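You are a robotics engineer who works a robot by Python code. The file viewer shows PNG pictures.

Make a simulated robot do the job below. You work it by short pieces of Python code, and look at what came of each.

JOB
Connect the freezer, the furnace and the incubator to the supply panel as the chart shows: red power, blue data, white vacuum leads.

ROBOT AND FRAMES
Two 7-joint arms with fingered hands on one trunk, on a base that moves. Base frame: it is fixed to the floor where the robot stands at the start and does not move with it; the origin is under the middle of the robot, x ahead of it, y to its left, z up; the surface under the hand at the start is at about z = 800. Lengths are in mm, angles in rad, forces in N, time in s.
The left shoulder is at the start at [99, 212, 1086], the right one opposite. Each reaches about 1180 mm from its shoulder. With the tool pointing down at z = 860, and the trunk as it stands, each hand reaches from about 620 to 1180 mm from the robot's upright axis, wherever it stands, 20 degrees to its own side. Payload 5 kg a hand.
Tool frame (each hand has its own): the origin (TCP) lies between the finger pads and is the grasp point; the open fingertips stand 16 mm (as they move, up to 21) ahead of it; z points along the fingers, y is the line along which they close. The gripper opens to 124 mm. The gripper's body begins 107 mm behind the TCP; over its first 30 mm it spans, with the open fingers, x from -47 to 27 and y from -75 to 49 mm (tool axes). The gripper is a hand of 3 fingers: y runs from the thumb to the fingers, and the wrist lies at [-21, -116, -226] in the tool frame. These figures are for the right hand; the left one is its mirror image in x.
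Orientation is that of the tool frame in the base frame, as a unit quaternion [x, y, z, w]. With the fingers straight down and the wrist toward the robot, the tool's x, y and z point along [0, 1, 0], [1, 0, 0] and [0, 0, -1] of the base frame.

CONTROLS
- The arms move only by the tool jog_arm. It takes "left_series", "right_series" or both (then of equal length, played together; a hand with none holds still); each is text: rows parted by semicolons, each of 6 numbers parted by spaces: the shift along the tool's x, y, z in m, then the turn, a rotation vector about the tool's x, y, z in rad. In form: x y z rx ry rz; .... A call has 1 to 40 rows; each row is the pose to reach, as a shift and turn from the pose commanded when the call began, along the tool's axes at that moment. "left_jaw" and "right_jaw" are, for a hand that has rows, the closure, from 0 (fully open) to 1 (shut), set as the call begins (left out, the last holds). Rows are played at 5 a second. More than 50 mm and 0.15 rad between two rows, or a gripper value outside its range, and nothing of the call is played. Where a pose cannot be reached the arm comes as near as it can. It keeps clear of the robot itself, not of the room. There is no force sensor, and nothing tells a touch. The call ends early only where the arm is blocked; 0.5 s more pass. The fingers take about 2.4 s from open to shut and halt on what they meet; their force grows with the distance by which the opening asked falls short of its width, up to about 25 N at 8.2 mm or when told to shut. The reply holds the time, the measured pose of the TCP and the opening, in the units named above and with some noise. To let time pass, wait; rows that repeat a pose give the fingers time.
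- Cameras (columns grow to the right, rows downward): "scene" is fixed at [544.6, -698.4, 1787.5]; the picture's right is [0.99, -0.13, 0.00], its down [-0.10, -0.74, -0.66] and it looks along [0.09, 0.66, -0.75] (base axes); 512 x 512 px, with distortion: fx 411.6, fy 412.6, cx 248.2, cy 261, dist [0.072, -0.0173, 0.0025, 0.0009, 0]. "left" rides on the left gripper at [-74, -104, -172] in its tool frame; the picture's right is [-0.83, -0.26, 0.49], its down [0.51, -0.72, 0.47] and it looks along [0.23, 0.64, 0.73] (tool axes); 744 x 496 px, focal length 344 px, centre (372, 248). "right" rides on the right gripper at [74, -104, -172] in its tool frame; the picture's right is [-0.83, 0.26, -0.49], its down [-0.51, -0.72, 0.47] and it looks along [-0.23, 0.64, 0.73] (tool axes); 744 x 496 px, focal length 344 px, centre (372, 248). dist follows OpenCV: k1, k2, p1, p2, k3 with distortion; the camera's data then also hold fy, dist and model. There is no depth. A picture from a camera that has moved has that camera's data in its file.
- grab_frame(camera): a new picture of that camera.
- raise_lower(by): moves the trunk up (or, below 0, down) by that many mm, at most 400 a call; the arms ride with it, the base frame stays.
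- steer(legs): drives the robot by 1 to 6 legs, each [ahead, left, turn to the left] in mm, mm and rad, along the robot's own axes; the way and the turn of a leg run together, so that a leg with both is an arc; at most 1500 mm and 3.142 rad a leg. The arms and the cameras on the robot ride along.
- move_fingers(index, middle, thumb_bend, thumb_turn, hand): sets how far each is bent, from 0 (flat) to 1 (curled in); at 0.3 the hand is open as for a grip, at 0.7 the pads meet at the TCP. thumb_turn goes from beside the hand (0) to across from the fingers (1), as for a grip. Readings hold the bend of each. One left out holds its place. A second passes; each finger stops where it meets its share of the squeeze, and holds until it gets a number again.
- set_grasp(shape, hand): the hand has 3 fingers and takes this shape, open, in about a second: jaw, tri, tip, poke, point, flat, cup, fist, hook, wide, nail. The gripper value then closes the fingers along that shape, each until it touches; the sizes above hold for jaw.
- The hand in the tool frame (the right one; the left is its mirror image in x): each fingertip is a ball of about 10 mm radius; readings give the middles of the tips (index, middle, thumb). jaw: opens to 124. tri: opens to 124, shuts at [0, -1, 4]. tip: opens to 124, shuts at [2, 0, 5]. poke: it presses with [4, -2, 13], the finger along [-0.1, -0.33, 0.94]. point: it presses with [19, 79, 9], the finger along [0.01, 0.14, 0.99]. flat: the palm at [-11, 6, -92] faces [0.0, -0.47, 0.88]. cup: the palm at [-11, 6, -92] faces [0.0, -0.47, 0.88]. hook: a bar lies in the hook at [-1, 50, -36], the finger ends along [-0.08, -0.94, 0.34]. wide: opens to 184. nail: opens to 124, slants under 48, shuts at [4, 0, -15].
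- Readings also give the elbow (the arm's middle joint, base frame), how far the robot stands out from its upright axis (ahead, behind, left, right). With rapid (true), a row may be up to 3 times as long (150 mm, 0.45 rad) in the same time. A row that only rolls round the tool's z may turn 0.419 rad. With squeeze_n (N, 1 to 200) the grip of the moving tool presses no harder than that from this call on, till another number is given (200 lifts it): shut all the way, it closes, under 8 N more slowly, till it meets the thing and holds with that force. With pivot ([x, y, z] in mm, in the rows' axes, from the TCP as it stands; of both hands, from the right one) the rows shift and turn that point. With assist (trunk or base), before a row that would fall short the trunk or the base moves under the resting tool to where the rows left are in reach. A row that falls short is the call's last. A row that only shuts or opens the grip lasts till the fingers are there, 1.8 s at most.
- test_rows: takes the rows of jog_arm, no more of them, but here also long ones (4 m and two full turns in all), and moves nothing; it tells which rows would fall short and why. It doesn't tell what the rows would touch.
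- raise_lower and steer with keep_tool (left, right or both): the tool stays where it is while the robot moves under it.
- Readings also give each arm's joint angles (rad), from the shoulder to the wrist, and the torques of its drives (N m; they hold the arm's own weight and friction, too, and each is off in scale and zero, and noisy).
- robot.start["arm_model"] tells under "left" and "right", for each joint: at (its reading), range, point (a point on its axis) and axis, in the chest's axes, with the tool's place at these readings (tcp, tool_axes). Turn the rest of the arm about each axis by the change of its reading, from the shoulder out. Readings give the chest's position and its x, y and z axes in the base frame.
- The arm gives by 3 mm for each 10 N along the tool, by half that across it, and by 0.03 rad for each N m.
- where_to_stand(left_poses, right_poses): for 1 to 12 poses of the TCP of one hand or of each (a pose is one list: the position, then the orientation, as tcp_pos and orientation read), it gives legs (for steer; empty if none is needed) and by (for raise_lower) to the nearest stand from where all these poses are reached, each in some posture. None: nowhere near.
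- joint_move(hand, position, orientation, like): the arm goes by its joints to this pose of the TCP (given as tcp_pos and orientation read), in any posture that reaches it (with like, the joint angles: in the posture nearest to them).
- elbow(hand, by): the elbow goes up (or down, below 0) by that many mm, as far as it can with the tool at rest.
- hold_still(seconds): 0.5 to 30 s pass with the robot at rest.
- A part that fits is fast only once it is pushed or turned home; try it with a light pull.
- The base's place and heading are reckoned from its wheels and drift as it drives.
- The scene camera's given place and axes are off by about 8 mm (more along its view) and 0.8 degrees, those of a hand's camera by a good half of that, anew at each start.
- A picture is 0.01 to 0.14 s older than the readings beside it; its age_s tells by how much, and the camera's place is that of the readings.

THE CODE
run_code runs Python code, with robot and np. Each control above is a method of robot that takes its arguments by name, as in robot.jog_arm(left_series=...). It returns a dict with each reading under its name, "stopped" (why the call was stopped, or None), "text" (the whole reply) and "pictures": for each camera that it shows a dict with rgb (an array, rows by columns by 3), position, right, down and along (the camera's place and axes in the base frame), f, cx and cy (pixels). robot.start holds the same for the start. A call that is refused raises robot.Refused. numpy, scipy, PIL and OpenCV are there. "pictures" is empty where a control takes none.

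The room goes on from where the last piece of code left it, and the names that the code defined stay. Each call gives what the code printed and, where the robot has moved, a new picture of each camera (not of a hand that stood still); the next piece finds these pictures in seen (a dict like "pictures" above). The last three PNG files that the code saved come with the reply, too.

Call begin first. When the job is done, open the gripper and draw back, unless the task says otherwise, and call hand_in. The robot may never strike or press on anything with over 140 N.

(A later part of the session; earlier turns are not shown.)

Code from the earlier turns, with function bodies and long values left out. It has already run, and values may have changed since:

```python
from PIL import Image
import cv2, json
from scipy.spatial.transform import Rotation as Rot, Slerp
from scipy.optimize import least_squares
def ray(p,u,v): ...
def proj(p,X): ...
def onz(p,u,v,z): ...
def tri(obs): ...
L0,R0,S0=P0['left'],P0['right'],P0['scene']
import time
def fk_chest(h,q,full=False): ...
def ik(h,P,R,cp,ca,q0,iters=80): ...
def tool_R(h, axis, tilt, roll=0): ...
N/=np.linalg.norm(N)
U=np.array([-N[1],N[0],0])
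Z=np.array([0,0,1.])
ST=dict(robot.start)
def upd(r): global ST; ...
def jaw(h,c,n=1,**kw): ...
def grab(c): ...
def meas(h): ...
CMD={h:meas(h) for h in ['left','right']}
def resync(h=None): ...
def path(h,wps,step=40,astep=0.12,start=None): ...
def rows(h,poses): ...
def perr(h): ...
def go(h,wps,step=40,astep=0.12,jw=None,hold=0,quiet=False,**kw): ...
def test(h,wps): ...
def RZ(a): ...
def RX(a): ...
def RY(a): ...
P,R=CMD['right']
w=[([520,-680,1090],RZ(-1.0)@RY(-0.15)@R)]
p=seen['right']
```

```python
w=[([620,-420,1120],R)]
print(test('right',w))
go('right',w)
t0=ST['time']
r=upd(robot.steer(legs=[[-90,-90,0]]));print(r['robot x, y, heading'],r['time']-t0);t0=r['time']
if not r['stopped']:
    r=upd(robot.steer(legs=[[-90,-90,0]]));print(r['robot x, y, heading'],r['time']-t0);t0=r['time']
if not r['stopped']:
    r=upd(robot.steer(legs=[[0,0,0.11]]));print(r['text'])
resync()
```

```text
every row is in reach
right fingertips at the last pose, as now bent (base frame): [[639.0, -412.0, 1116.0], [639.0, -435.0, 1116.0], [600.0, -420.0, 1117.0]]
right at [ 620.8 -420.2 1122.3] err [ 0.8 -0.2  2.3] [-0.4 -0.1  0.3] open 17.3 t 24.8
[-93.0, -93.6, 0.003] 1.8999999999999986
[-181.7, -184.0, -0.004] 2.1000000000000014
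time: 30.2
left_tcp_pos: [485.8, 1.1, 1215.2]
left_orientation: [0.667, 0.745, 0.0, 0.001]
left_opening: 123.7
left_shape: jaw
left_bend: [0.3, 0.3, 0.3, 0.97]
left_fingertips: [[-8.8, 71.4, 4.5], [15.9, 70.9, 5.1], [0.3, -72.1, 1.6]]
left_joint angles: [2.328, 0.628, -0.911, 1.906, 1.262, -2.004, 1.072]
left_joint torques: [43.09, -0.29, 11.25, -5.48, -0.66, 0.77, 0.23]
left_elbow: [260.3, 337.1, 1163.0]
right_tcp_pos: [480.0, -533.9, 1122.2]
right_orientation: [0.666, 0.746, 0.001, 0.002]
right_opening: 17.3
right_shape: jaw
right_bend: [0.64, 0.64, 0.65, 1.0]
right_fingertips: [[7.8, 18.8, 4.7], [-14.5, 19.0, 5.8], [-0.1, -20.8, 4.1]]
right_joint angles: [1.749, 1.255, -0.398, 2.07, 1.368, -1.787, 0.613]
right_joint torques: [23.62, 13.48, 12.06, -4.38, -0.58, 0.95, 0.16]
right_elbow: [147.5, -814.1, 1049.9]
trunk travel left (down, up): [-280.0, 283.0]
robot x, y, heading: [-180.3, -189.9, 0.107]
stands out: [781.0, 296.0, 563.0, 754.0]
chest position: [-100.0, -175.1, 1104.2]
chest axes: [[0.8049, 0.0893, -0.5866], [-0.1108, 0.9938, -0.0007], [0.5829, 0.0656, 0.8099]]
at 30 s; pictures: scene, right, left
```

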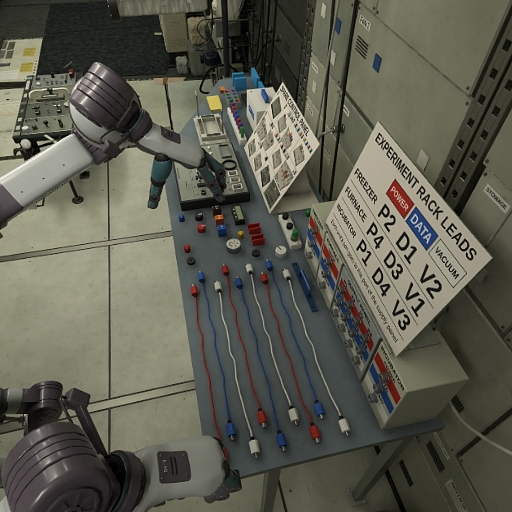

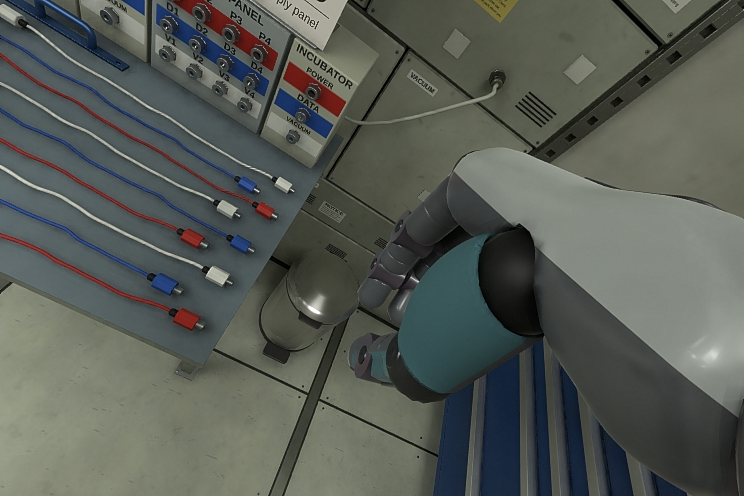

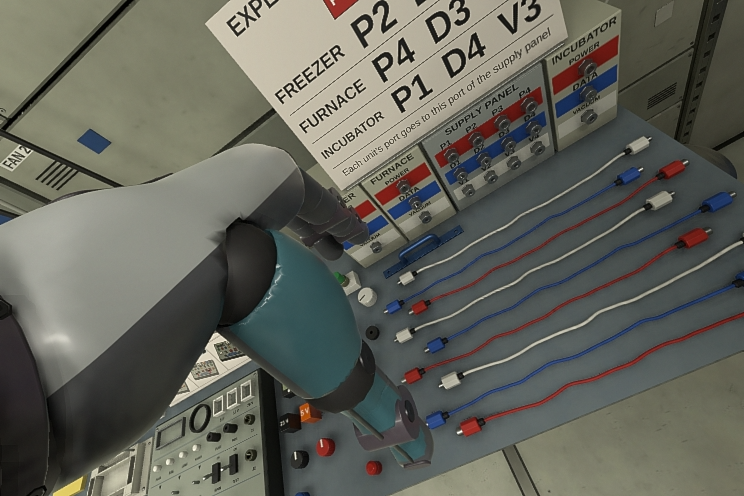

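```python
for h in ['left','right']:
    upd(robot.set_grasp(shape='tip',hand=h)); jaw(h,0.7)
resync()
wr=[([660,-380,950],tool_R('right',N,0.7))]
wl=[([600,20,1100],tool_R('left',RZ(0.7)@N,0.4)),([630,40,950],tool_R('left',N,0.7))]
print(test('right',wr));print(test('left',wl))
go('right',wr);go('left',wl)
print(ST['right_joint angles'],ST['left_joint angles'],ST['chest position'])
```

```text
every row is in reach
right fingertips at the last pose, as now bent (base frame): [[659.0, -351.0, 946.0], [633.0, -386.0, 1002.0], [666.0, -409.0, 947.0]]
every row is in reach
left fingertips at the last pose, as now bent (base frame): [[636.0, 14.0, 945.0], [604.0, 42.0, 1001.0], [629.0, 70.0, 947.0]]
right at [ 658.8 -380.2  950. ] err [-1.2 -0.2  0. ] [0.1 0.  0.1] open 36.4 t 40.5
left at [631.2  41.5 951.2] err [1.2 1.5 1.2] [0.2 0.1 0.2] open 38.8 t 44.0
[1.515, 0.958, -0.538, 1.822, 1.513, -1.183, -1.204] [1.904, 0.885, -1.086, 1.854, 1.414, -0.955, -0.895] [-101.8, -175.6, 1104.1]
at 44 s; pictures: scene, right, left
```

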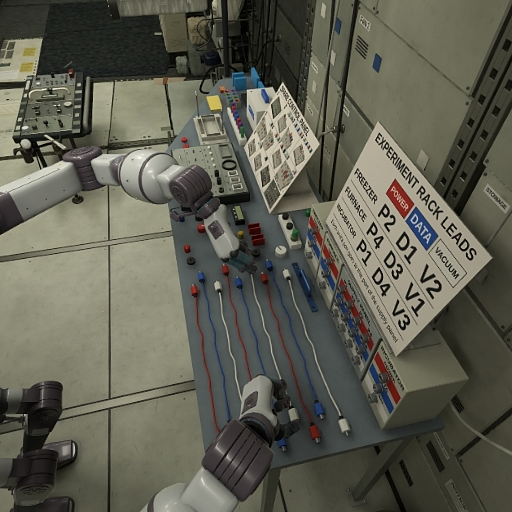

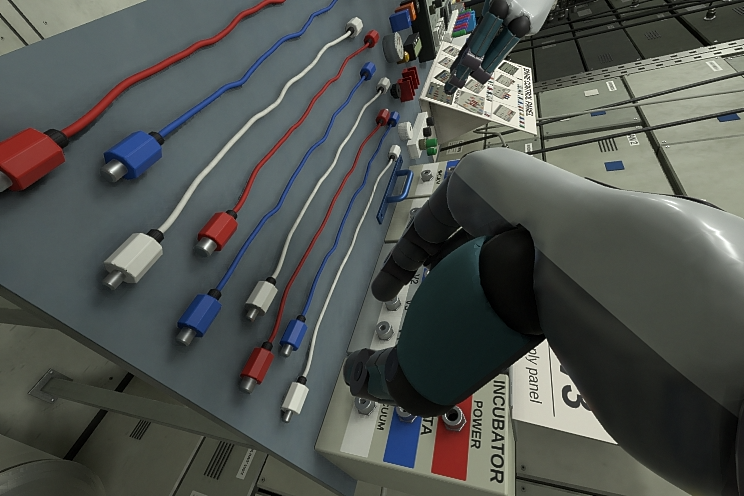

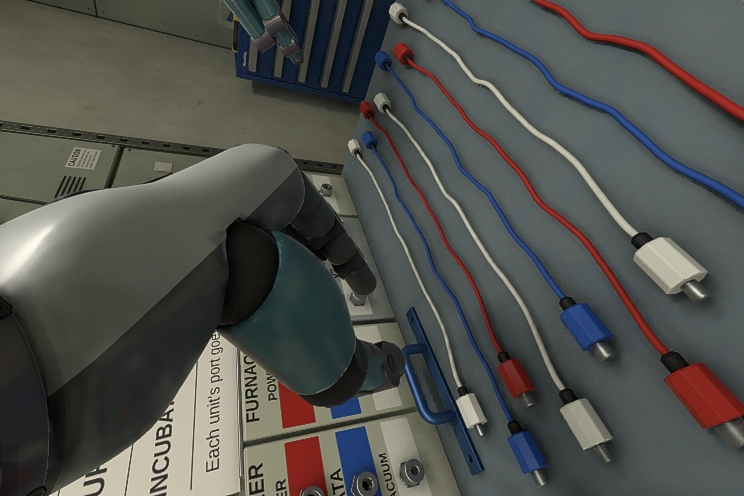

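```python
def crop(p,c,w,s=6,hgt=None):
    hgt=hgt or w
    M=np.array([[s,0,-s*(c[0]-w/2)],[0,s,-s*(c[1]-hgt/2)]],float)
    return cv2.warpAffine(p['rgb'],M,(int(w*s),int(hgt*s)),flags=cv2.INTER_CUBIC)
def gam(a,g=0.7): return (255*(a/255.)**g).astype(np.uint8)
def save(a,n='a.png'): Image.fromarray(a).save(n)
pr,pl=seen['right'],seen['left']
save(gam(np.vstack([np.hstack([crop(pr,(135,157),80),crop(pr,(133,258),80),crop(pr,(215,233),80)]),np.hstack([crop(pl,(672,266),80),crop(pr,(450,418),80),crop(pl,(390,470),80)])])))
```

```text
at 44 s; pictures: a.png
```

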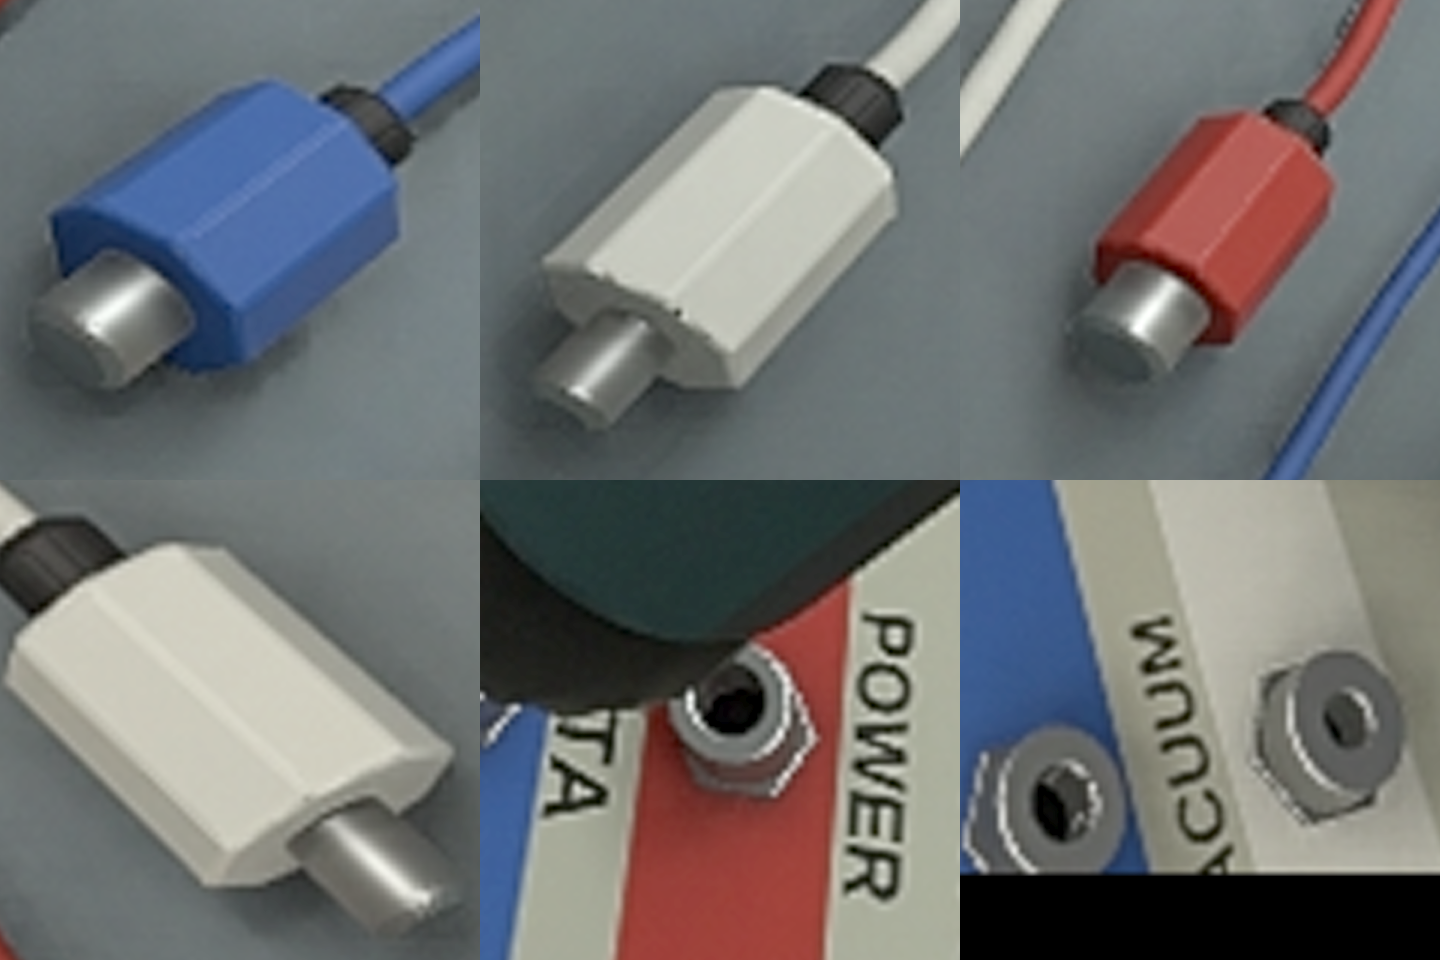

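```python
poly=np.array([(338,350),(355,295),(380,250),(405,210),(440,175),(460,143),(510,140),(600,175),(744,200),(744,496),(680,496),(540,358),(500,388),(440,426),(390,418),(340,392)])
HM={}
m=np.ones((496,744),np.uint8);cv2.fillPoly(m,[poly],0);HM['right']=m;HM['left']=m[:,::-1].copy()
def camoff(h,p):
    P,R=meas(h);Rc=np.stack([p['right'],p['down'],p['along']],1)
    return R.T@(p['position']-P),R.T@Rc
CT={'right':np.array([74,-104,-172.]),'left':np.array([-74,-104,-172.])}
CR={}
for h in ['left','right']:
    t,Rr=camoff(h,seen[h]);print(h,t);print(np.round(Rr*1000))
    CR[h]=Rr
def vcam(h,P,R):
    Rc=R@CR[h];return dict(position=P+R@CT[h],right=Rc[:,0],down=Rc[:,1],along=Rc[:,2],f=344.4,cx=372.,cy=248.)
O=np.array([872,-87.,0])  # rough point of the panel face
def chest(): return np.array(ST['chest position']),ST['chest axes']
def spheres(h,P,R):
    s=1 if h=='right' else -1
    L=[((0,28,4),12),((0,-28,4),12),((5,45,-35),16),((0,-50,-35),16),((-15,45,-60),25),((-15,0,-55),15),((-10,20,-110),42),((-10,-40,-120),42),((74,-104,-172),30),((-21,-116,-226),65),((-15,-70,-170),45)]
    return [(P+R@(np.array(c)*[s,1,1]),r) for c,r in L]
def clear(h,P,R):
    d=1e9
    for c,r in spheres(h,P,R):
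        d=min(d,c[2]-r-825,-(c-O)@N-r-20)
    return d
gu,gz=np.meshgrid(np.arange(-290,250,20),np.arange(810,1000,20))
G=O+gu.reshape(-1,1)*U+gz.reshape(-1,1)*Z
def visfrac(h,P,R):
    c=vcam(h,P,R);d=(G-c['position'])@c['along'];uv=proj(c,G)
    ok=(d>50)&(uv[:,0]>5)&(uv[:,0]<739)&(uv[:,1]>5)&(uv[:,1]<491)
    ok[ok]=HM[h][uv[ok,1].astype(int),uv[ok,0].astype(int)]>0
    v=G-c['position'];r_=np.linalg.norm(v,axis=1)
    return float((ok*(400*344**2*np.abs(v@N)/r_**3)).sum()),ok.mean()
rng=np.random.default_rng(0);CAL={}
for h in ['right','left']:
    sg=1 if h=='right' else -1;CAL[h]=[]
    for yaw,tilt,pitch in [(1.57,0.7,0),(1.57,1.0,0),(1.2,1.0,0.3),(1.2,0.5,0),(0.8,0.7,0.3),(0.8,0.2,0),(0.4,0.5,0.3),(0.4,0.0,0),(0,0.3,0),(0,0,0.3),(0,-0.3,0),(0.4,-0.3,0.2),(0.9,0,0.3),(1.57,0.3,0)]:
        R_=RZ(sg*yaw)@Rot.from_rotvec(-U*pitch*np.cos(yaw)).as_matrix()@tool_R(h,-sg*U,tilt)
        best=None
        for k in range(500):
            P_=np.array([rng.uniform(620,830),rng.uniform(-420,100) if h=='right' else rng.uniform(-300,160),rng.uniform(870,1020)])
            if clear(h,P_,R_)<25: continue
            a,f_=visfrac(h,P_,R_);sc=a*f_**0.5
            if best is None or sc>best[0]:
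                best=(sc,P_,a,f_)
        q,err,marg,pts=ik(h,best[1],R_,*chest(),ST[h+'_joint angles'])
        print(h,yaw,tilt,pitch,best[1].round(),int(best[2]),round(best[3],2),round(err),round(marg,2),pts[3].round())
        if err<2 and marg>0.1: CAL[h].append((best[1],R_))
```

```text
left [ -73.  -104.2 -170.8]
[[-830.  508.  231.]
 [-263. -721.  642.]
 [ 492.  472.  732.]]
right [  72.5 -103.3 -171.7]
[[-829. -509. -230.]
 [ 264. -720.  641.]
 [-492.  471.  732.]]
right 1.57 0.7 0 [ 828. -282.  995.] 42180 0.84 0 0.78 [ 358. -589.  984.]
right 1.57 1.0 0 [ 830. -288.  988.] 57411 0.91 0 1.04 [ 322. -624.  934.]
right 1.2 1.0 0.3 [ 801. -235. 1004.] 66393 0.9 0 0.81 [ 330. -610.  933.]
right 1.2 0.5 0 [ 807. -260. 1012.] 41764 0.86 0 0.73 [ 370. -580. 1020.]
right 0.8 0.7 0.3 [ 798. -177.  986.] 62714 0.75 0 0.81 [ 369. -544.  957.]
right 0.8 0.2 0 [ 770. -234.  957.] 35921 0.63 0 0.69 [ 369. -578. 1014.]
right 0.4 0.5 0.3 [ 790. -160.  956.] 61791 0.69 0 0.63 [ 380. -509.  955.]
right 0.4 0.0 0 [ 755. -172.  974.] 32706 0.59 0 0.63 [ 385. -549. 1034.]
right 0 0.3 0 [ 762. -171. 1002.] 39421 0.56 0 0.35 [ 406. -488. 1091.]
right 0 0 0.3 [ 776. -172.  904.] 56614 0.51 0 0.67 [ 358. -547.  928.]
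right 0 -0.3 0 [ 755. -197.  877.] 60829 0.6 0 0.77 [ 347. -593.  955.]
right 0.4 -0.3 0.2 [ 778. -418.  893.] 39570 0.8 0 0.84 [ 283. -675.  931.]
right 0.9 0 0.3 [ 785. -268.  951.] 31415 0.67 0 0.74 [ 355. -589.  975.]
right 1.57 0.3 0 [ 821. -283. 1010.] 20225 0.64 0 0.45 [ 396. -521. 1060.]
left 1.57 0.7 0 [789.   8. 991.] 38526 0.75 0 0.85 [289. 283. 985.]
left 1.57 1.0 0 [ 801.   -7. 1006.] 59773 0.89 0 0.92 [270. 296. 954.]
left 1.2 1.0 0.3 [ 776.   -3. 1002.] 67193 0.93 0 0.83 [262. 296. 934.]
left 1.2 0.5 0 [787.  22. 991.] 43568 0.85 0 0.77 [ 300.  275. 1014.]
left 0.8 0.7 0.3 [ 773.  -35. 1018.] 60192 0.83 0 0.75 [304. 256. 984.]
left 0.8 0.2 0 [750. -27. 987.] 33971 0.68 0 0.66 [ 311.  262. 1038.]
left 0.4 0.5 0.3 [ 776. -106. 1010.] 58788 0.83 0 0.54 [ 341.  182. 1011.]
left 0.4 0.0 0 [ 749. -129.  978.] 32884 0.6 0 0.63 [ 338.  205. 1050.]
left 0 0.3 0 [ 741.   16. 1010.] 38985 0.59 0 0.35 [ 323.  245. 1095.]
left 0 0 0.3 [763.  29. 937.] 54265 0.55 0 0.67 [270. 297. 955.]
left 0 -0.3 0 [736. -20. 872.] 62106 0.63 0 0.76 [267. 301. 954.]
left 0.4 -0.3 0.2 [719. 136. 893.] 40327 0.79 0 0.9 [194. 370. 929.]
left 0.9 0 0.3 [746.  -1. 959.] 30817 0.66 0 0.78 [282. 290. 980.]
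left 1.57 0.3 0 [781.  54. 989.] 19744 0.6 0 0.52 [ 320.  245. 1043.]
at 44 s; pictures: none, as the robot has not moved
```

```python
for nm,ob in {'chartBR':[(R0,321,146.5),(L0,706,52),(S0,397,356)],'chartBL':[(L0,413,257.5),(S0,326,221)],'chartTL':[(L0,243.5,53),(S0,378,121.5)],
 'panelTR':[(R0,362,181),(S0,414,420)],'handle R':[(R0,104,166),(L0,548,287)],'furn corner':[(R0,124,155),(L0,537,262)]}.items():
    X,e=tri(ob);print(nm,X,e,round((X-O)@N,1),round((X-O)@U,1))
```

```text
chartBR [ 906.4 -313.2 1004.5] [1.9, 1.9, 2.1] 9.4 -228.7
chartBL [ 866.8  106.9 1001.7] [3.1, 3.1] 16.1 193.3
chartTL [ 947.9  115.8 1293.7] [2.6, 2.6] 97.7 193.2
panelTR [ 924.2 -409.8  958.9] [20.2, 20.2] 16.4 -326.5
handle R [821.1 -41.2 799.4] [0.3, 0.3] -45.6 51.2
furn corner [860.9 -48.7 804.4] [5.8, 5.8] -6.8 39.3
at 44 s; pictures: none, as the robot has not moved
```

```python
DATA=[]
def snap(h):
    p=grab(h);p['h']=h;p['cmd']=CMD[h];p['meas']=meas(h);p['q']=list(ST[h+'_joint angles']);return p
go('left',[([540,200,1020],None)])
h='right'
for P_,R_ in CAL[h]:
    P_=P_-N*10
    c=min(clear(h,a,b) for a,b in path(h,[(P_,R_)]))
    if c<10: print('skip',c);continue
    if not go(h,[(P_,R_)],hold=1): break
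    DATA.append(snap(h))
save(np.vstack([np.hstack([cv2.resize(d['rgb'],(372,248)) for d in (DATA+DATA)[i*4:i*4+4]]) for i in range(4)]))
```

```text
left at [ 537.4  204.4 1017.9] err [-2.6  4.4 -2.1] [-0.  -0.2  0.1] open 38.9 t 45.7
right at [ 820.2 -280.9  992.9] err [ 2.1  2.6 -1.7] [ 0.2  0.1 -0.1] open 36.4 t 47.5
right at [ 821.6 -288.1  988.5] err [1.8 1.2 0.2] [ 0.1  0.4 -0.3] open 36.4 t 48.6
right at [ 791.7 -235.1 1004. ] err [ 0.9  0.6 -0.5] [ 0.2 -0.1 -0.1] open 36.4 t 50.1
right at [ 797.  -261.7 1012.2] err [ 0.2 -0.3  0.6] [-0.   0.2 -0.1] open 36.4 t 51.4
right at [ 787.8 -178.5  986.4] err [-0.7  0.1 -0. ] [-0.  -0.1 -0. ] open 36.4 t 53.0
right at [ 761.2 -234.1  957. ] err [0.8 1.5 0.3] [0.4 0.  0.2] open 36.4 t 54.4
right at [ 779.4 -161.   955.4] err [-0.5 -0.2 -0.6] [0.3 0.  0.2] open 36.4 t 56.0
right at [ 744.6 -173.4  974.5] err [-0.3  0.2  0.4] [0.  0.3 0.1] open 36.4 t 57.7
right at [ 752.  -171.7 1002.5] err [ 0.2 -0.   0.1] [-0.2 -0.1 -0.1] open 36.4 t 59.4
right at [ 768.  -172.8  903.9] err [ 2.  -0.1  0.2] [-0.   0.  -0.2] open 36.4 t 61.0
right at [ 745.5 -196.4  878.3] err [0.4 1.6 1.2] [0.1 0.3 0.1] open 36.4 t 62.4
right at [ 766.1 -419.9  891.6] err [-1.7 -0.5 -1.4] [-0.1 -0.   0.1] open 36.4 t 64.2
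right at [ 776.4 -268.5  950.9] err [ 1.2  0.5 -0.2] [-0.1  0.3  0.1] open 36.4 t 65.9
right at [ 811.1 -283.7 1010.3] err [0.4 0.1 0.4] [ 0.3  0.3 -0.1] open 36.4 t 67.9
at 68 s; pictures: scene, right, left, a.png
```

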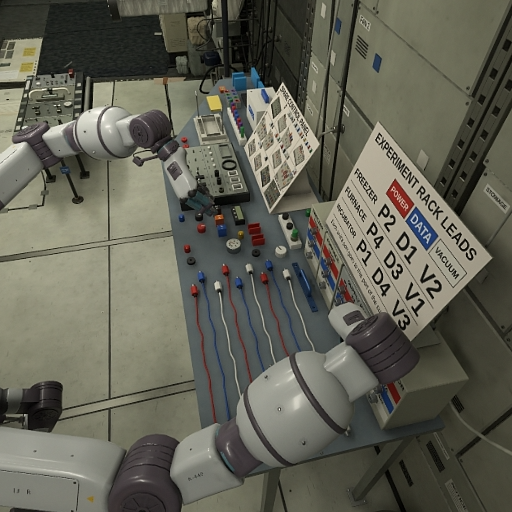

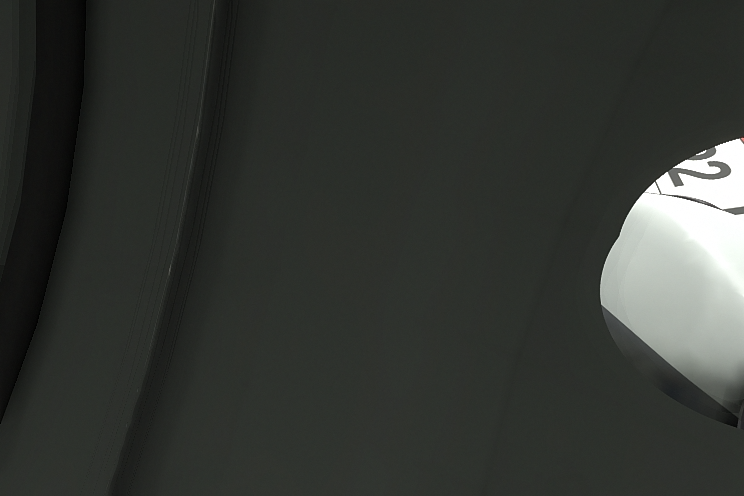

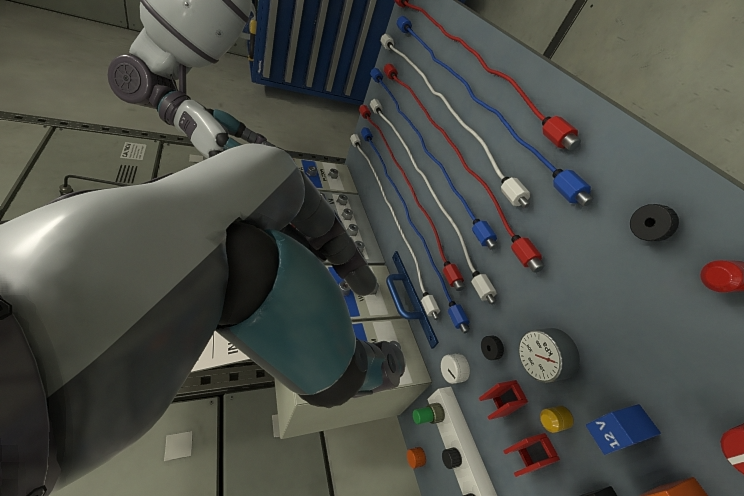

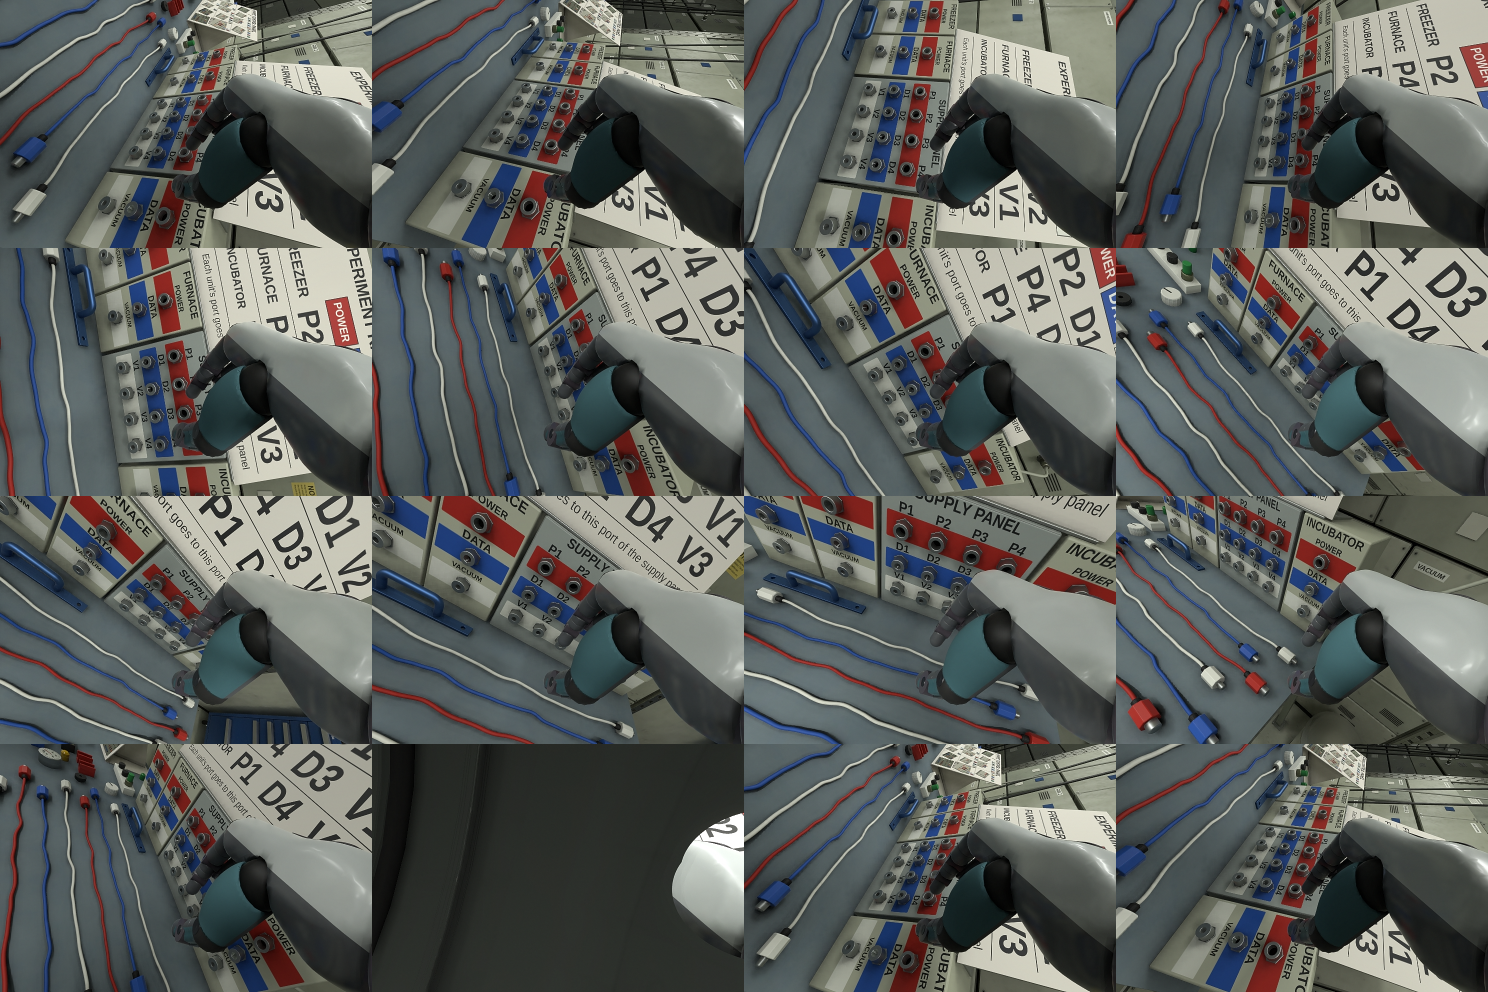

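```python
DATA=DATA[:-1]
go('right',[([700,-380,1000],tool_R('right',N,0.7)),([600,-520,1000],None)])
h='left';n0=len(DATA)
for P_,R_ in CAL[h][:-1]:
    P_=P_-N*10
    c=min(clear(h,a,b) for a,b in path(h,[(P_,R_)]))
    if c<10: print('skip',c);continue
    if not go(h,[(P_,R_)],hold=1): break
    DATA.append(snap(h))
D_=DATA[n0:]
save(np.vstack([np.hstack([cv2.resize(d['rgb'],(279,186)) for d in (D_+D_)[i*5:i*5+5]]) for i in range(3)]))
import pickle;pickle.dump(DATA,open('cal.pkl','wb'))
for d in DATA:
    P_,R_=d['cmd'];Rc=np.stack([d['right'],d['down'],d['along']],1)
    print(d['h'],d['position']-(P_+R_@CT[d['h']]),np.round(Rot.from_matrix(Rc@(R_@CR[d['h']]).T).as_rotvec()*1000,1), d['meas'][0]-P_)
```

```text
right at [ 600.1 -520.8  998.3] err [ 0.1 -0.8 -1.7] [-0.   0.   0.1] open 36.4 t 70.2
left at [778.7   7.1 989.4] err [-0.4  0.1 -2. ] [0.  0.  0.2] open 38.9 t 72.6
left at [ 792.5   -8.3 1005.8] err [ 1.2 -0.4 -0.2] [ 0.1 -0.  -0. ] open 38.9 t 73.8
left at [ 766.6   -1.7 1000.1] err [ 0.1  2.3 -2. ] [0.1 0.1 0.2] open 38.9 t 75.2
left at [777.9  21.5 991.7] err [0.7 0.5 0.7] [ 0.  -0.1  0. ] open 38.9 t 76.6
left at [ 763.   -34.  1016.6] err [-0.   2.1 -1.4] [ 0.  -0.2 -0.1] open 38.9 t 78.2
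left at [738.7 -26.9 985.9] err [-1.1  1.2 -0.6] [ 0.1 -0.2 -0. ] open 38.9 t 79.8
left at [ 767.6 -105.1 1010. ] err [1.1 2.4 0.3] [ 0.  -0.1  0. ] open 38.9 t 81.4
left at [ 739.2 -128.3  979.1] err [-0.3  1.4  0.8] [-0.  0.  0.] open 38.9 t 82.9
left at [ 732.8   14.5 1010.3] err [ 1.4 -0.4  0.7] [0.1 0.  0.1] open 38.9 t 84.6
left at [753.3  28.1 937.5] err [0.1 0.  0.4] [-0.1 -0.2  0.2] open 38.9 t 86.1
left at [726.1 -19.1 874.1] err [-0.1  1.7  1.6] [-0.2 -0.2  0.2] open 38.9 t 87.5
left at [705.9 134.4 894.7] err [-2.7 -0.3  1.3] [-0.3 -0.2  0. ] open 38.9 t 89.0
left at [735.1   1.  959.4] err [-1.1  3.   0. ] [-0.2  0.2  0.2] open 38.9 t 90.7
right [ 1.5  1.3 -1.4] [ 5.8  3.6 -2.4] [ 2.1  2.6 -1.7]
right [1.2 2.5 1.6] [ 2.5  6.  -7.7] [1.8 1.2 0.2]
right [1.4 1.1 1.2] [ 4.6 -1.  -2.1] [ 0.9  0.6 -0.5]
right [1.4 0.9 0.4] [ 0.4  3.3 -5.5] [ 0.2 -0.3  0.6]
right [-1.4  2.2  0.3] [ 1.2 -2.2 -5.1] [-0.7  0.1 -0. ]
right [ 0.1 -0.4 -0.4] [ 7.7 -0.6  1.7] [0.8 1.5 0.3]
right [ 0.9 -1.   1.7] [6.  1.2 0.8] [-0.5 -0.2 -0.6]
right [0.1 0.3 0.7] [ 3.4  3.5 -0.2] [-0.3  0.2  0.4]
right [-0.1  0.2  0.4] [-2.7 -0.8 -0.9] [ 0.2 -0.   0.1]
right [-0.1  1.1  1.2] [ 0.   2.  -6.1] [ 2.  -0.1  0.2]
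right [0.3 1.6 1.6] [ 1.5  5.1 -0.5] [0.4 1.6 1.2]
right [-1.5  0.4 -1.5] [-2.4 -1.3 -0.9] [-1.7 -0.5 -1.4]
right [ 2.2  1.9 -1. ] [-3.   4.1 -2.8] [ 1.2  0.5 -0.2]
left [ 0.1 -0.8  0.1] [ 0.6 -0.5  1.5] [-0.4  0.1 -2. ]
left [ 2.7  1.9 -0.8] [-0.5  0.5  0.8] [ 1.2 -0.4 -0.2]
left [ 1.8  1.  -1.2] [-1.2  2.9  3.6] [ 0.1  2.3 -2. ]
left [1.4 1.3 0.6] [-0.7  0.1  4.8] [0.7 0.5 0.7]
left [-0.2  4.1 -0.3] [-0.3 -1.9  0.8] [-0.   2.1 -1.4]
left [-1.1  2.   0.3] [-0.6 -0.9 -0. ] [-1.1  1.2 -0.6]
left [ 1.   1.9 -0.3] [-1.9 -2.5  0.4] [1.1 2.4 0.3]
left [0.1 3.  0.2] [0.  0.5 0.8] [-0.3  1.4  0.8]
left [2.3 0.4 0.1] [-1.  -0.3  2.9] [ 1.4 -0.4  0.7]
left [1.  1.6 1.5] [-1.4  1.   5.6] [0.1 0.  0.4]
left [0.3 2.6 1. ] [-2.8 -1.4  6.4] [-0.1  1.7  1.6]
left [-2.   2.1  0.6] [-5.3  0.3 -0.4] [-2.7 -0.3  1.3]
left [2.2 3.5 0.7] [-4.4  3.5  1.4] [-1.1  3.   0. ]
at 91 s; pictures: scene, right, left, a.png
```

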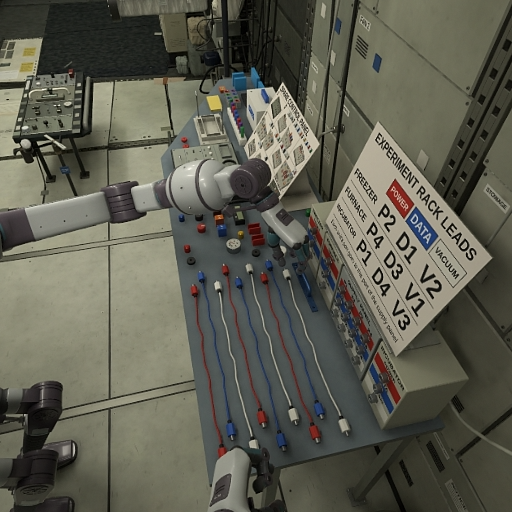

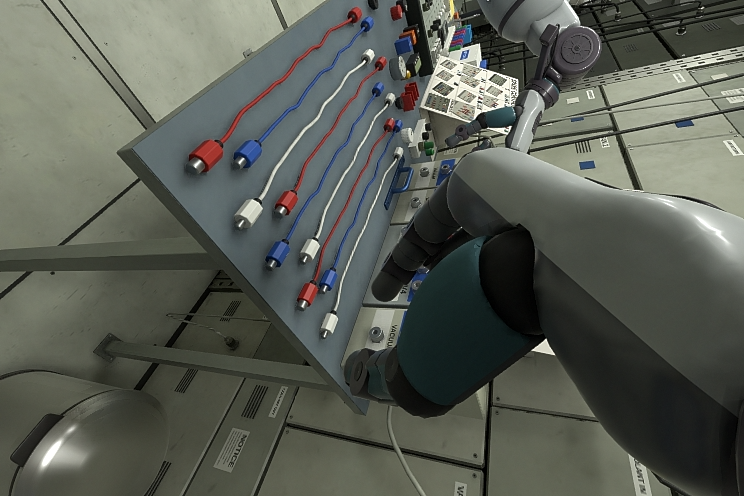

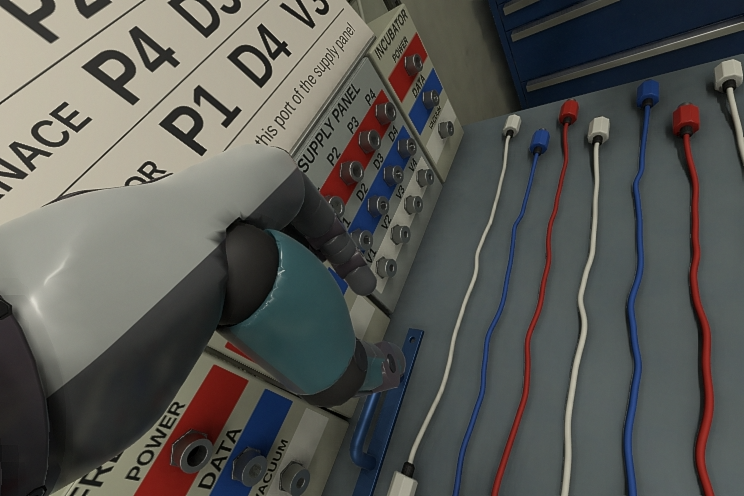

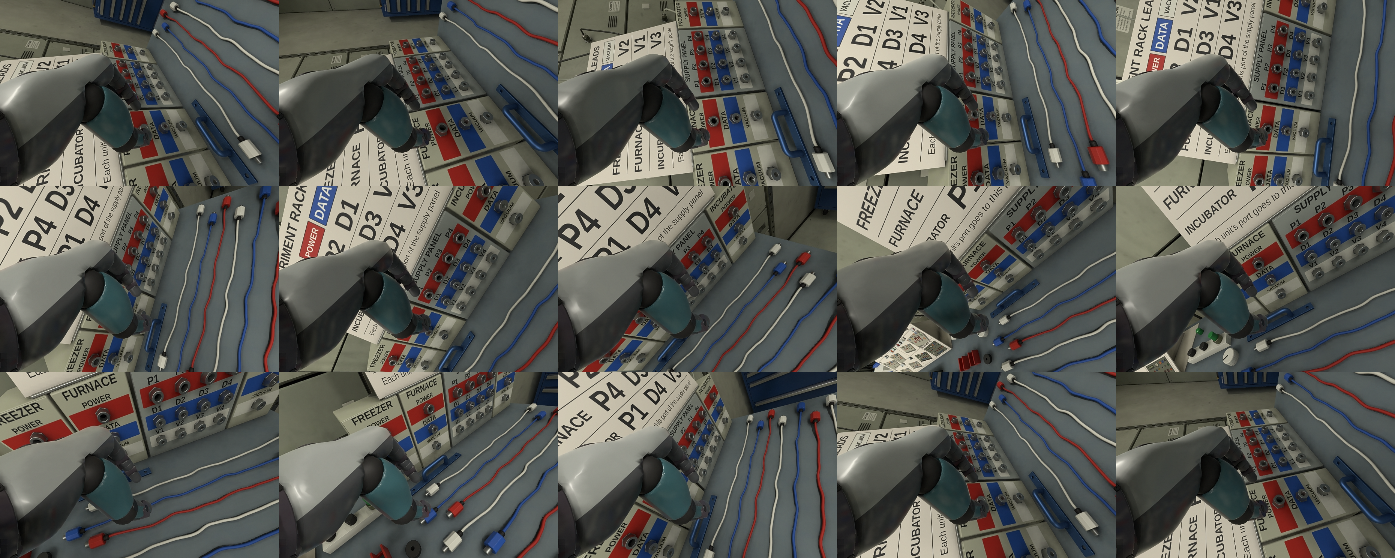

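```python
SC=2.0;U0,U1,Z0,Z1=-260,320,795,1015
class PL: O=O.copy();N=N.copy();U=U.copy();Z=Z.copy()
def pw(u,z,n=0.):
    u,z,n=np.broadcast_arrays(np.asarray(u,float),np.asarray(z,float),np.asarray(n,float))
    return PL.O-u[...,None]*PL.U+z[...,None]*PL.Z+n[...,None]*PL.N
def wp(X):
    d=np.array(X)-PL.O;return np.stack([-d@PL.U,d@PL.Z,d@PL.N],-1)
OW,OH=int((U1-U0)*SC),int((Z1-Z0)*SC)
def o2uz(xy): xy=np.asarray(xy,float);return np.stack([U0+xy[...,0]/SC,Z1-xy[...,1]/SC],-1)
def ortho(p,n=0.,mask=True):
    xs,ys=np.meshgrid(np.arange(OW),np.arange(OH))
    X=pw(U0+xs/SC,Z1-ys/SC,n).reshape(-1,3);uv=proj(p,X).reshape(OH,OW,2).astype(np.float32)
    d=((X-p['position'])@p['along']).reshape(OH,OW)
    im=cv2.remap(p['rgb'],uv[...,0],uv[...,1],cv2.INTER_CUBIC)
    m=cv2.remap(HM[p['h']] if mask else np.ones((496,744),np.uint8),uv[...,0],uv[...,1],cv2.INTER_NEAREST)*(d>30)
    v=X-p['position'];r_=np.linalg.norm(v,axis=1);res=(344.4*np.abs(v@PL.N)/r_**2).reshape(OH,OW)
    return im,m.astype(np.uint8),res
ors=[ortho(d) for d in DATA]
sift=cv2.SIFT_create(1500)
kd=[sift.detectAndCompute(cv2.cvtColor(o[0],cv2.COLOR_RGB2GRAY),cv2.erode(o[1]*(o[2]>0.35),np.ones((15,15)))) for o in ors]
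pairs=[]
for i in range(len(DATA)):
    for j in range(i+1,len(DATA)):
        if kd[i][1] is None or kd[j][1] is None: continue
        a=np.array([k.pt for k in kd[i][0]]);b=np.array([k.pt for k in kd[j][0]])
        Dm=np.linalg.norm(kd[i][1][:,None]-kd[j][1][None],axis=2) if len(a)*len(b)<1 else np.sqrt(np.maximum(0,(kd[i][1]**2).sum(1)[:,None]+(kd[j][1]**2).sum(1)[None]-2*kd[i][1]@kd[j][1].T))
        Dm[np.linalg.norm(a[:,None]-b[None],axis=2)>50]=1e4
        o_=np.argsort(Dm,1);d1=Dm[np.arange(len(a)),o_[:,0]];d2=Dm[np.arange(len(a)),o_[:,1]]
        ok=(d1<0.7*d2)&(d1<230)
        if ok.sum()<12: continue
        A,B=a[ok],b[o_[ok,0]]
        H,inl=cv2.findHomography(A,B,cv2.RANSAC,2.0)
        if H is None or inl.sum()<12: continue
        inl=inl[:,0]>0;A,B=A[inl][:400:2],B[inl][:400:2]
        if len(A)>25: s_=rng.choice(len(A),25,replace=False);A,B=A[s_],B[s_]
        pairs.append((i,j,proj(DATA[i],pw(*o2uz(A).T)),proj(DATA[j],pw(*o2uz(B).T))))
print(len(pairs),sum(len(p[2]) for p in pairs))
save(np.vstack([ors[i][0]*ors[i][1][...,None] for i in (2,17)]))
```

```text
312 7327
at 91 s; pictures: a.png
```

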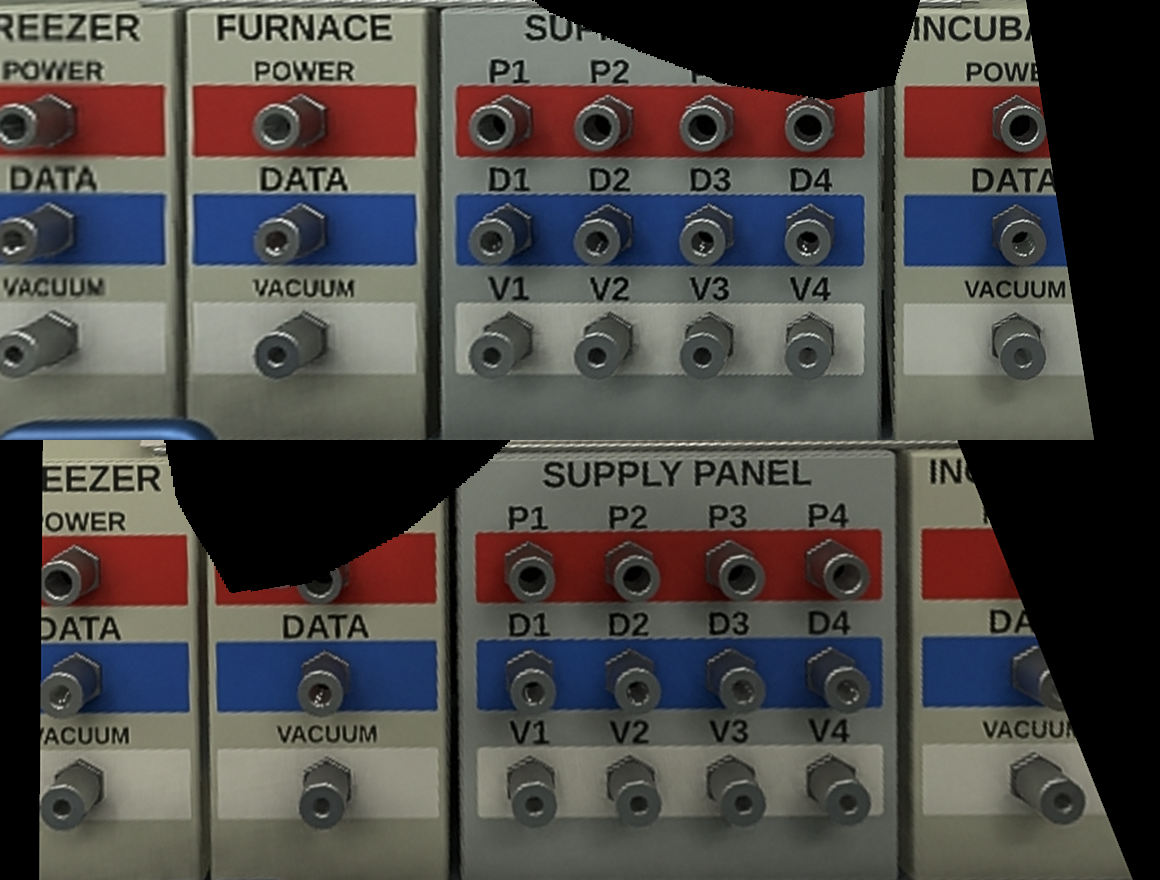

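```python
def Rc_(p): return np.stack([p['right'],p['down'],p['along']],1)
def setcam(p,pos,Rc):
    q=dict(p);q['position']=pos;q['right'],q['down'],q['along']=Rc[:,0],Rc[:,1],Rc[:,2];return q
def adj(p,x):   # x: shift (mm) and turn (mrad) in the camera's own axes
    Rc=Rc_(p);u_,_,v_=np.linalg.svd(Rc);Rc=u_@v_
    return setcam(p,p['position']+Rc@x[:3],Rc@Rot.from_rotvec(x[3:]/1000).as_matrix())
def rays(p,uv):
    d=np.c_[(uv[:,0]-p['cx'])/p['f'],(uv[:,1]-p['cy'])/p['f'],np.ones(len(uv))]@Rc_(p).T
    return d
def hitpl(p,uv,O_,N_):
    d=rays(p,uv);return p['position']+d*(((O_-p['position'])@N_)/(d@N_))[:,None]
def plane(x):
    Rp=Rot.from_rotvec(Z*x[1]/1000+U*x[2]/1000).as_matrix()
    return O+N*x[0]+Z*900-Rp@Z*900,Rp@N,Rp@U,Rp@Z
nI=len(DATA)
def cams(x): return [adj(adj(d,x[0:6] if d['h']=='right' else x[6:12]),x[15+6*i:21+6*i]) for i,d in enumerate(DATA)]
def res1(x):
    O_,N_,U_,Z_=plane(x[12:15]);cs=cams(x);r=[]
    for i,j,a,b in pairs:
        e=hitpl(cs[i],a,O_,N_)-hitpl(cs[j],b,O_,N_);r.append((e@U_)/0.7);r.append((e@Z_)/0.7)
    r=np.concatenate(r);r=np.sign(r)*np.sqrt(np.log1p(r**2))*0.5
    return np.r_[r,x[:12]/[5,5,5,9,9,9,5,5,5,9,9,9],(x[15:].reshape(-1,6)/[.7,.7,.7,2,2,2]).ravel()]
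t0=time.time()
sol=least_squares(res1,np.zeros(15+6*nI),max_nfev=25,method='trf');X1=sol.x
print(time.time()-t0,sol.cost,X1[:6],X1[6:12],X1[12:15]);print(X1[15:].reshape(-1,6).std(0))
PL.O,PL.N,PL.U,PL.Z=plane(X1[12:15])
CS=cams(X1)
def mosaic(CS,n=0.):
    ors=[ortho(c,n) for c in CS];st=[];W=[]
    for im,m,rs in ors:
        g=im.astype(np.float32);st.append(g);W.append(m*rs**2)
    st=np.array(st);W=np.array(W)
    return ((st*W[...,None]).sum(0)/(W.sum(0)[...,None]+1e-9)).astype(np.uint8),ors
MOS,ors=mosaic(CS)
M2,_=mosaic(CS,-17)
save(np.vstack([MOS,M2]))
```

```text
41.58006238937378 387.28830502158087 [ 0.6 -2.4 -0.9 -1.2 -4.   0.4] [-3.1 -0.8 -4.9 -9.3  8.  10.1] [-16.1  -3.2   2.3]
[0.6 0.6 0.6 1.4 1.6 1.6]
at 91 s; pictures: a.png
```

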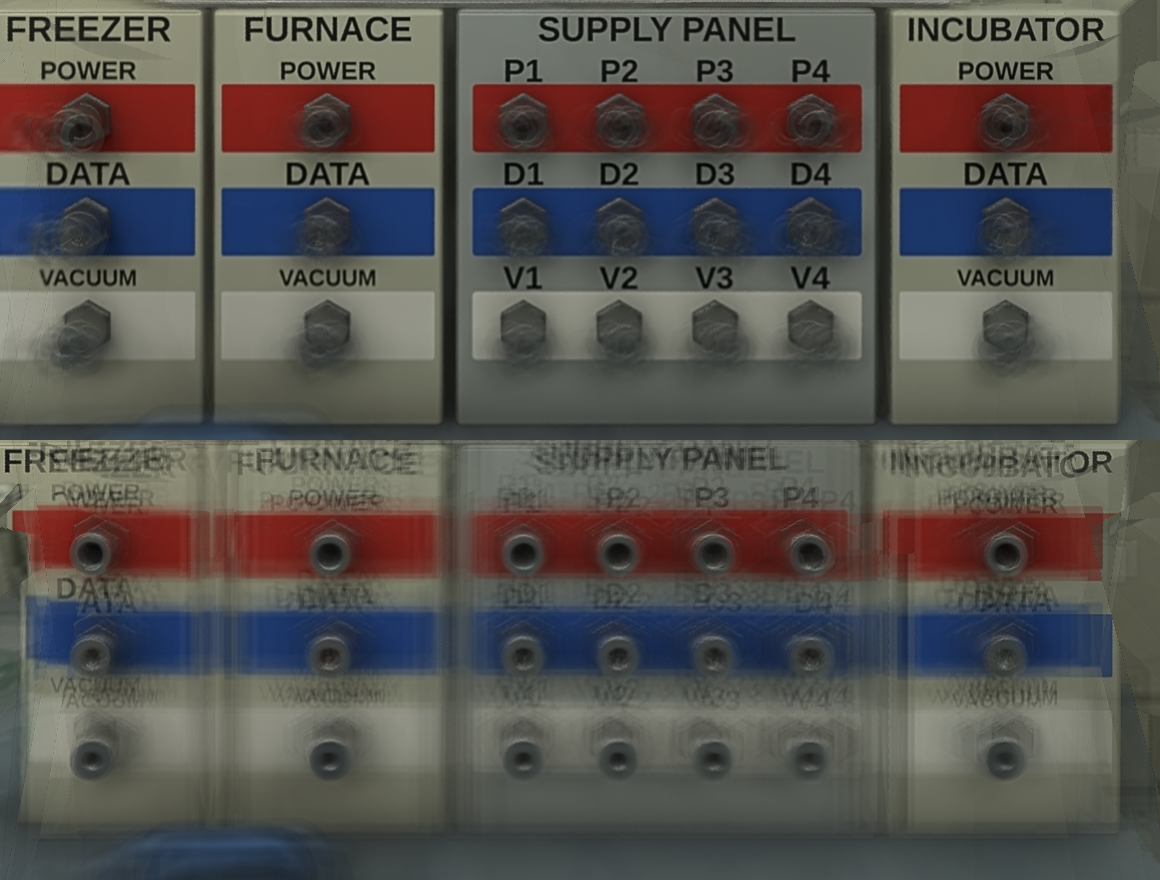

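```python
U0=-290;OW=int((U1-U0)*SC)
SOCKu={'fre':-216,'fur':-96.5,'1':1.5,'2':49.5,'3':97.5,'4':145.5,'inc':243};SOCKz={'P':954,'D':902,'V':850}
def gray(a): 
    a=a.astype(np.float32);return 0.4*a[...,0]+0.5*a[...,1]+0.1*a[...,2]
def mksites(MOS):
    m=np.zeros((OH,OW),np.uint8);m[22:int((1015-825)*SC),int((-272-U0)*SC):int((298-U0)*SC)]=1
    for u in SOCKu.values():
        for z in SOCKz.values(): cv2.circle(m,(int((u-U0)*SC),int((Z1-z+3)*SC)),int(22*SC),0,-1)
    return cv2.goodFeaturesToTrack(gray(MOS),400,0.01,11,mask=m,blockSize=9)[:,0].round().astype(int)
def match(p,sr=6,thr=0.8,hw=11):
    im,m,rs=ortho(p);g=gray(im);g=cv2.GaussianBlur(g,(0,0),0.8);out=[]
    for k,(x,y) in enumerate(SITES):
        a=hw+sr
        if x-a<0 or y-a<0 or x+a+1>OW or y+a+1>OH: continue
        if not m[y-hw-2:y+hw+3,x-hw-2:x+hw+3].all() or rs[y,x]<0.3: continue
        c=cv2.matchTemplate(g[y-a:y+a+1,x-a:x+a+1],MG[y-hw:y+hw+1,x-hw:x+hw+1],cv2.TM_CCOEFF_NORMED)
        j,i=np.unravel_index(c.argmax(),c.shape)
        if c[j,i]<thr or i in(0,2*sr) or j in (0,2*sr): continue
        gx=(c[j,i+1]-c[j,i-1])/2;gy=(c[j+1,i]-c[j-1,i])/2
        H=np.array([[c[j,i+1]+c[j,i-1]-2*c[j,i],(c[j+1,i+1]+c[j-1,i-1]-c[j+1,i-1]-c[j-1,i+1])/4],[0,c[j+1,i]+c[j-1,i]-2*c[j,i]]]);H[1,0]=H[0,1]
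        if np.linalg.eigvalsh(H).max()>-0.004: continue
        d=-np.linalg.solve(H,[gx,gy])
        if np.abs(d).max()>1: continue
        out.append((k,x+i-sr+d[0],y+j-sr+d[1]))
    if not out: return np.zeros(0,int),np.zeros((0,2))
    out=np.array(out);return out[:,0].astype(int),np.atleast_2d(proj(p,pw(*o2uz(out[:,1:]).T)))
from scipy.sparse import lil_matrix
for rnd in range(2):
    MOS,_=mosaic(CS);MG=cv2.GaussianBlur(gray(MOS),(0,0),0.6);SITES=mksites(MOS);UZ=o2uz(SITES)
    obs=[match(c) for c in CS];nS=len(SITES);nb=15+6*nI
    def res2(x):
        O_,N_,U_,Z_=plane(x[12:15]);cs=cams(x);uz=UZ+x[nb:].reshape(-1,2);XX=O_-uz[:,:1]*U_+uz[:,1:]*Z_
        r=np.concatenate([(np.atleast_2d(proj(c,XX[k]))-uv).ravel() for c,(k,uv) in zip(cs,obs)])/0.25
        r=np.sign(r)*np.sqrt(4*np.log1p(r**2/4))*0.7
        return np.r_[r,x[:12]/[5,5,5,9,9,9,5,5,5,9,9,9],(x[15:nb].reshape(-1,6)/[.7,.7,.7,2,2,2]).ravel(),x[nb:]/10]
    x0=np.r_[X1,np.zeros(2*nS)];nr=len(res2(x0));Sp=lil_matrix((nr,len(x0)),dtype=int);r0=0
    for i,(k,uv) in enumerate(obs):
        n=2*len(k);Sp[r0:r0+n,:15]=1;Sp[r0:r0+n,15+6*i:21+6*i]=1
        for a,kk in enumerate(k): Sp[r0+2*a:r0+2*a+2,nb+2*kk:nb+2*kk+2]=1
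        r0+=n
    for a,c in enumerate(list(range(12))+list(range(15,len(x0)))): Sp[r0+a,c]=1
    from scipy.optimize._numdiff import approx_derivative,group_columns
    gr=group_columns(Sp);x=x0
    for it in range(8):
        J=approx_derivative(res2,x,method='2-point',abs_step=1e-4,sparsity=(Sp,gr));r=res2(x);A=(J.T@J).toarray()
        x=x-np.linalg.solve(A+1e-6*np.eye(len(x)),J.T@r)
    X1=x[:nb];PL.O,PL.N,PL.U,PL.Z=plane(X1[12:15]);CS=cams(X1)
    sd=np.sqrt(np.diag(np.linalg.inv(A+1e-6*np.eye(len(x)))))
    print(nS,[len(o[0]) for o in obs],'med px',np.median(np.abs(r[:r0]))*0.25/0.7)
    print(X1[:6],X1[6:12],X1[12:15],'sd',sd[:15]);print(X1[15:].reshape(-1,6).std(0))
MOS,_=mosaic(CS);MG=cv2.GaussianBlur(gray(MOS),(0,0),0.6);SITES=mksites(MOS);UZ=o2uz(SITES)
HE={'right':X1[:6].copy(),'left':X1[6:12].copy()}
print(PL.O,PL.N*1000,PL.Z*1000)
```

```text
251 [85, 102, 185, 160, 121, 119, 127, 124, 88, 83, 109, 111, 117, 75, 110, 183, 146, 150, 124, 158, 114, 97, 94, 108, 117, 117] med px 0.031399688746412344
[ 0.6 -2.2 -1.1 -0.8 -3.7 -0. ] [-3.  -0.7 -5.1 -9.1  7.8  9.7] [-16.   -3.    1.3] sd [0.3 0.3 0.6 0.9 0.8 1.  0.3 0.3 0.6 0.8 0.8 1.  0.3 0.9 0.8]
[0.8 0.8 0.6 1.6 2.2 1.7]
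252 [84, 101, 182, 161, 119, 120, 127, 120, 88, 82, 109, 111, 114, 75, 108, 184, 145, 150, 125, 158, 113, 94, 92, 105, 114, 118] med px 0.03180374553492645
[ 0.6 -2.2 -1.1 -0.8 -3.7  0. ] [-3.  -0.7 -5.2 -9.1  7.8  9.6] [-16.   -3.    1.4] sd [0.3 0.3 0.6 0.9 0.8 1.  0.3 0.3 0.6 0.8 0.8 1.  0.3 0.9 0.8]
[0.8 0.7 0.6 1.6 2.2 1.7]
[854.9 -88.9   0. ] [994.3 107.   -1.4] [   1.4    0.1 1000. ]
at 91 s; pictures: none, as the robot has not moved
```

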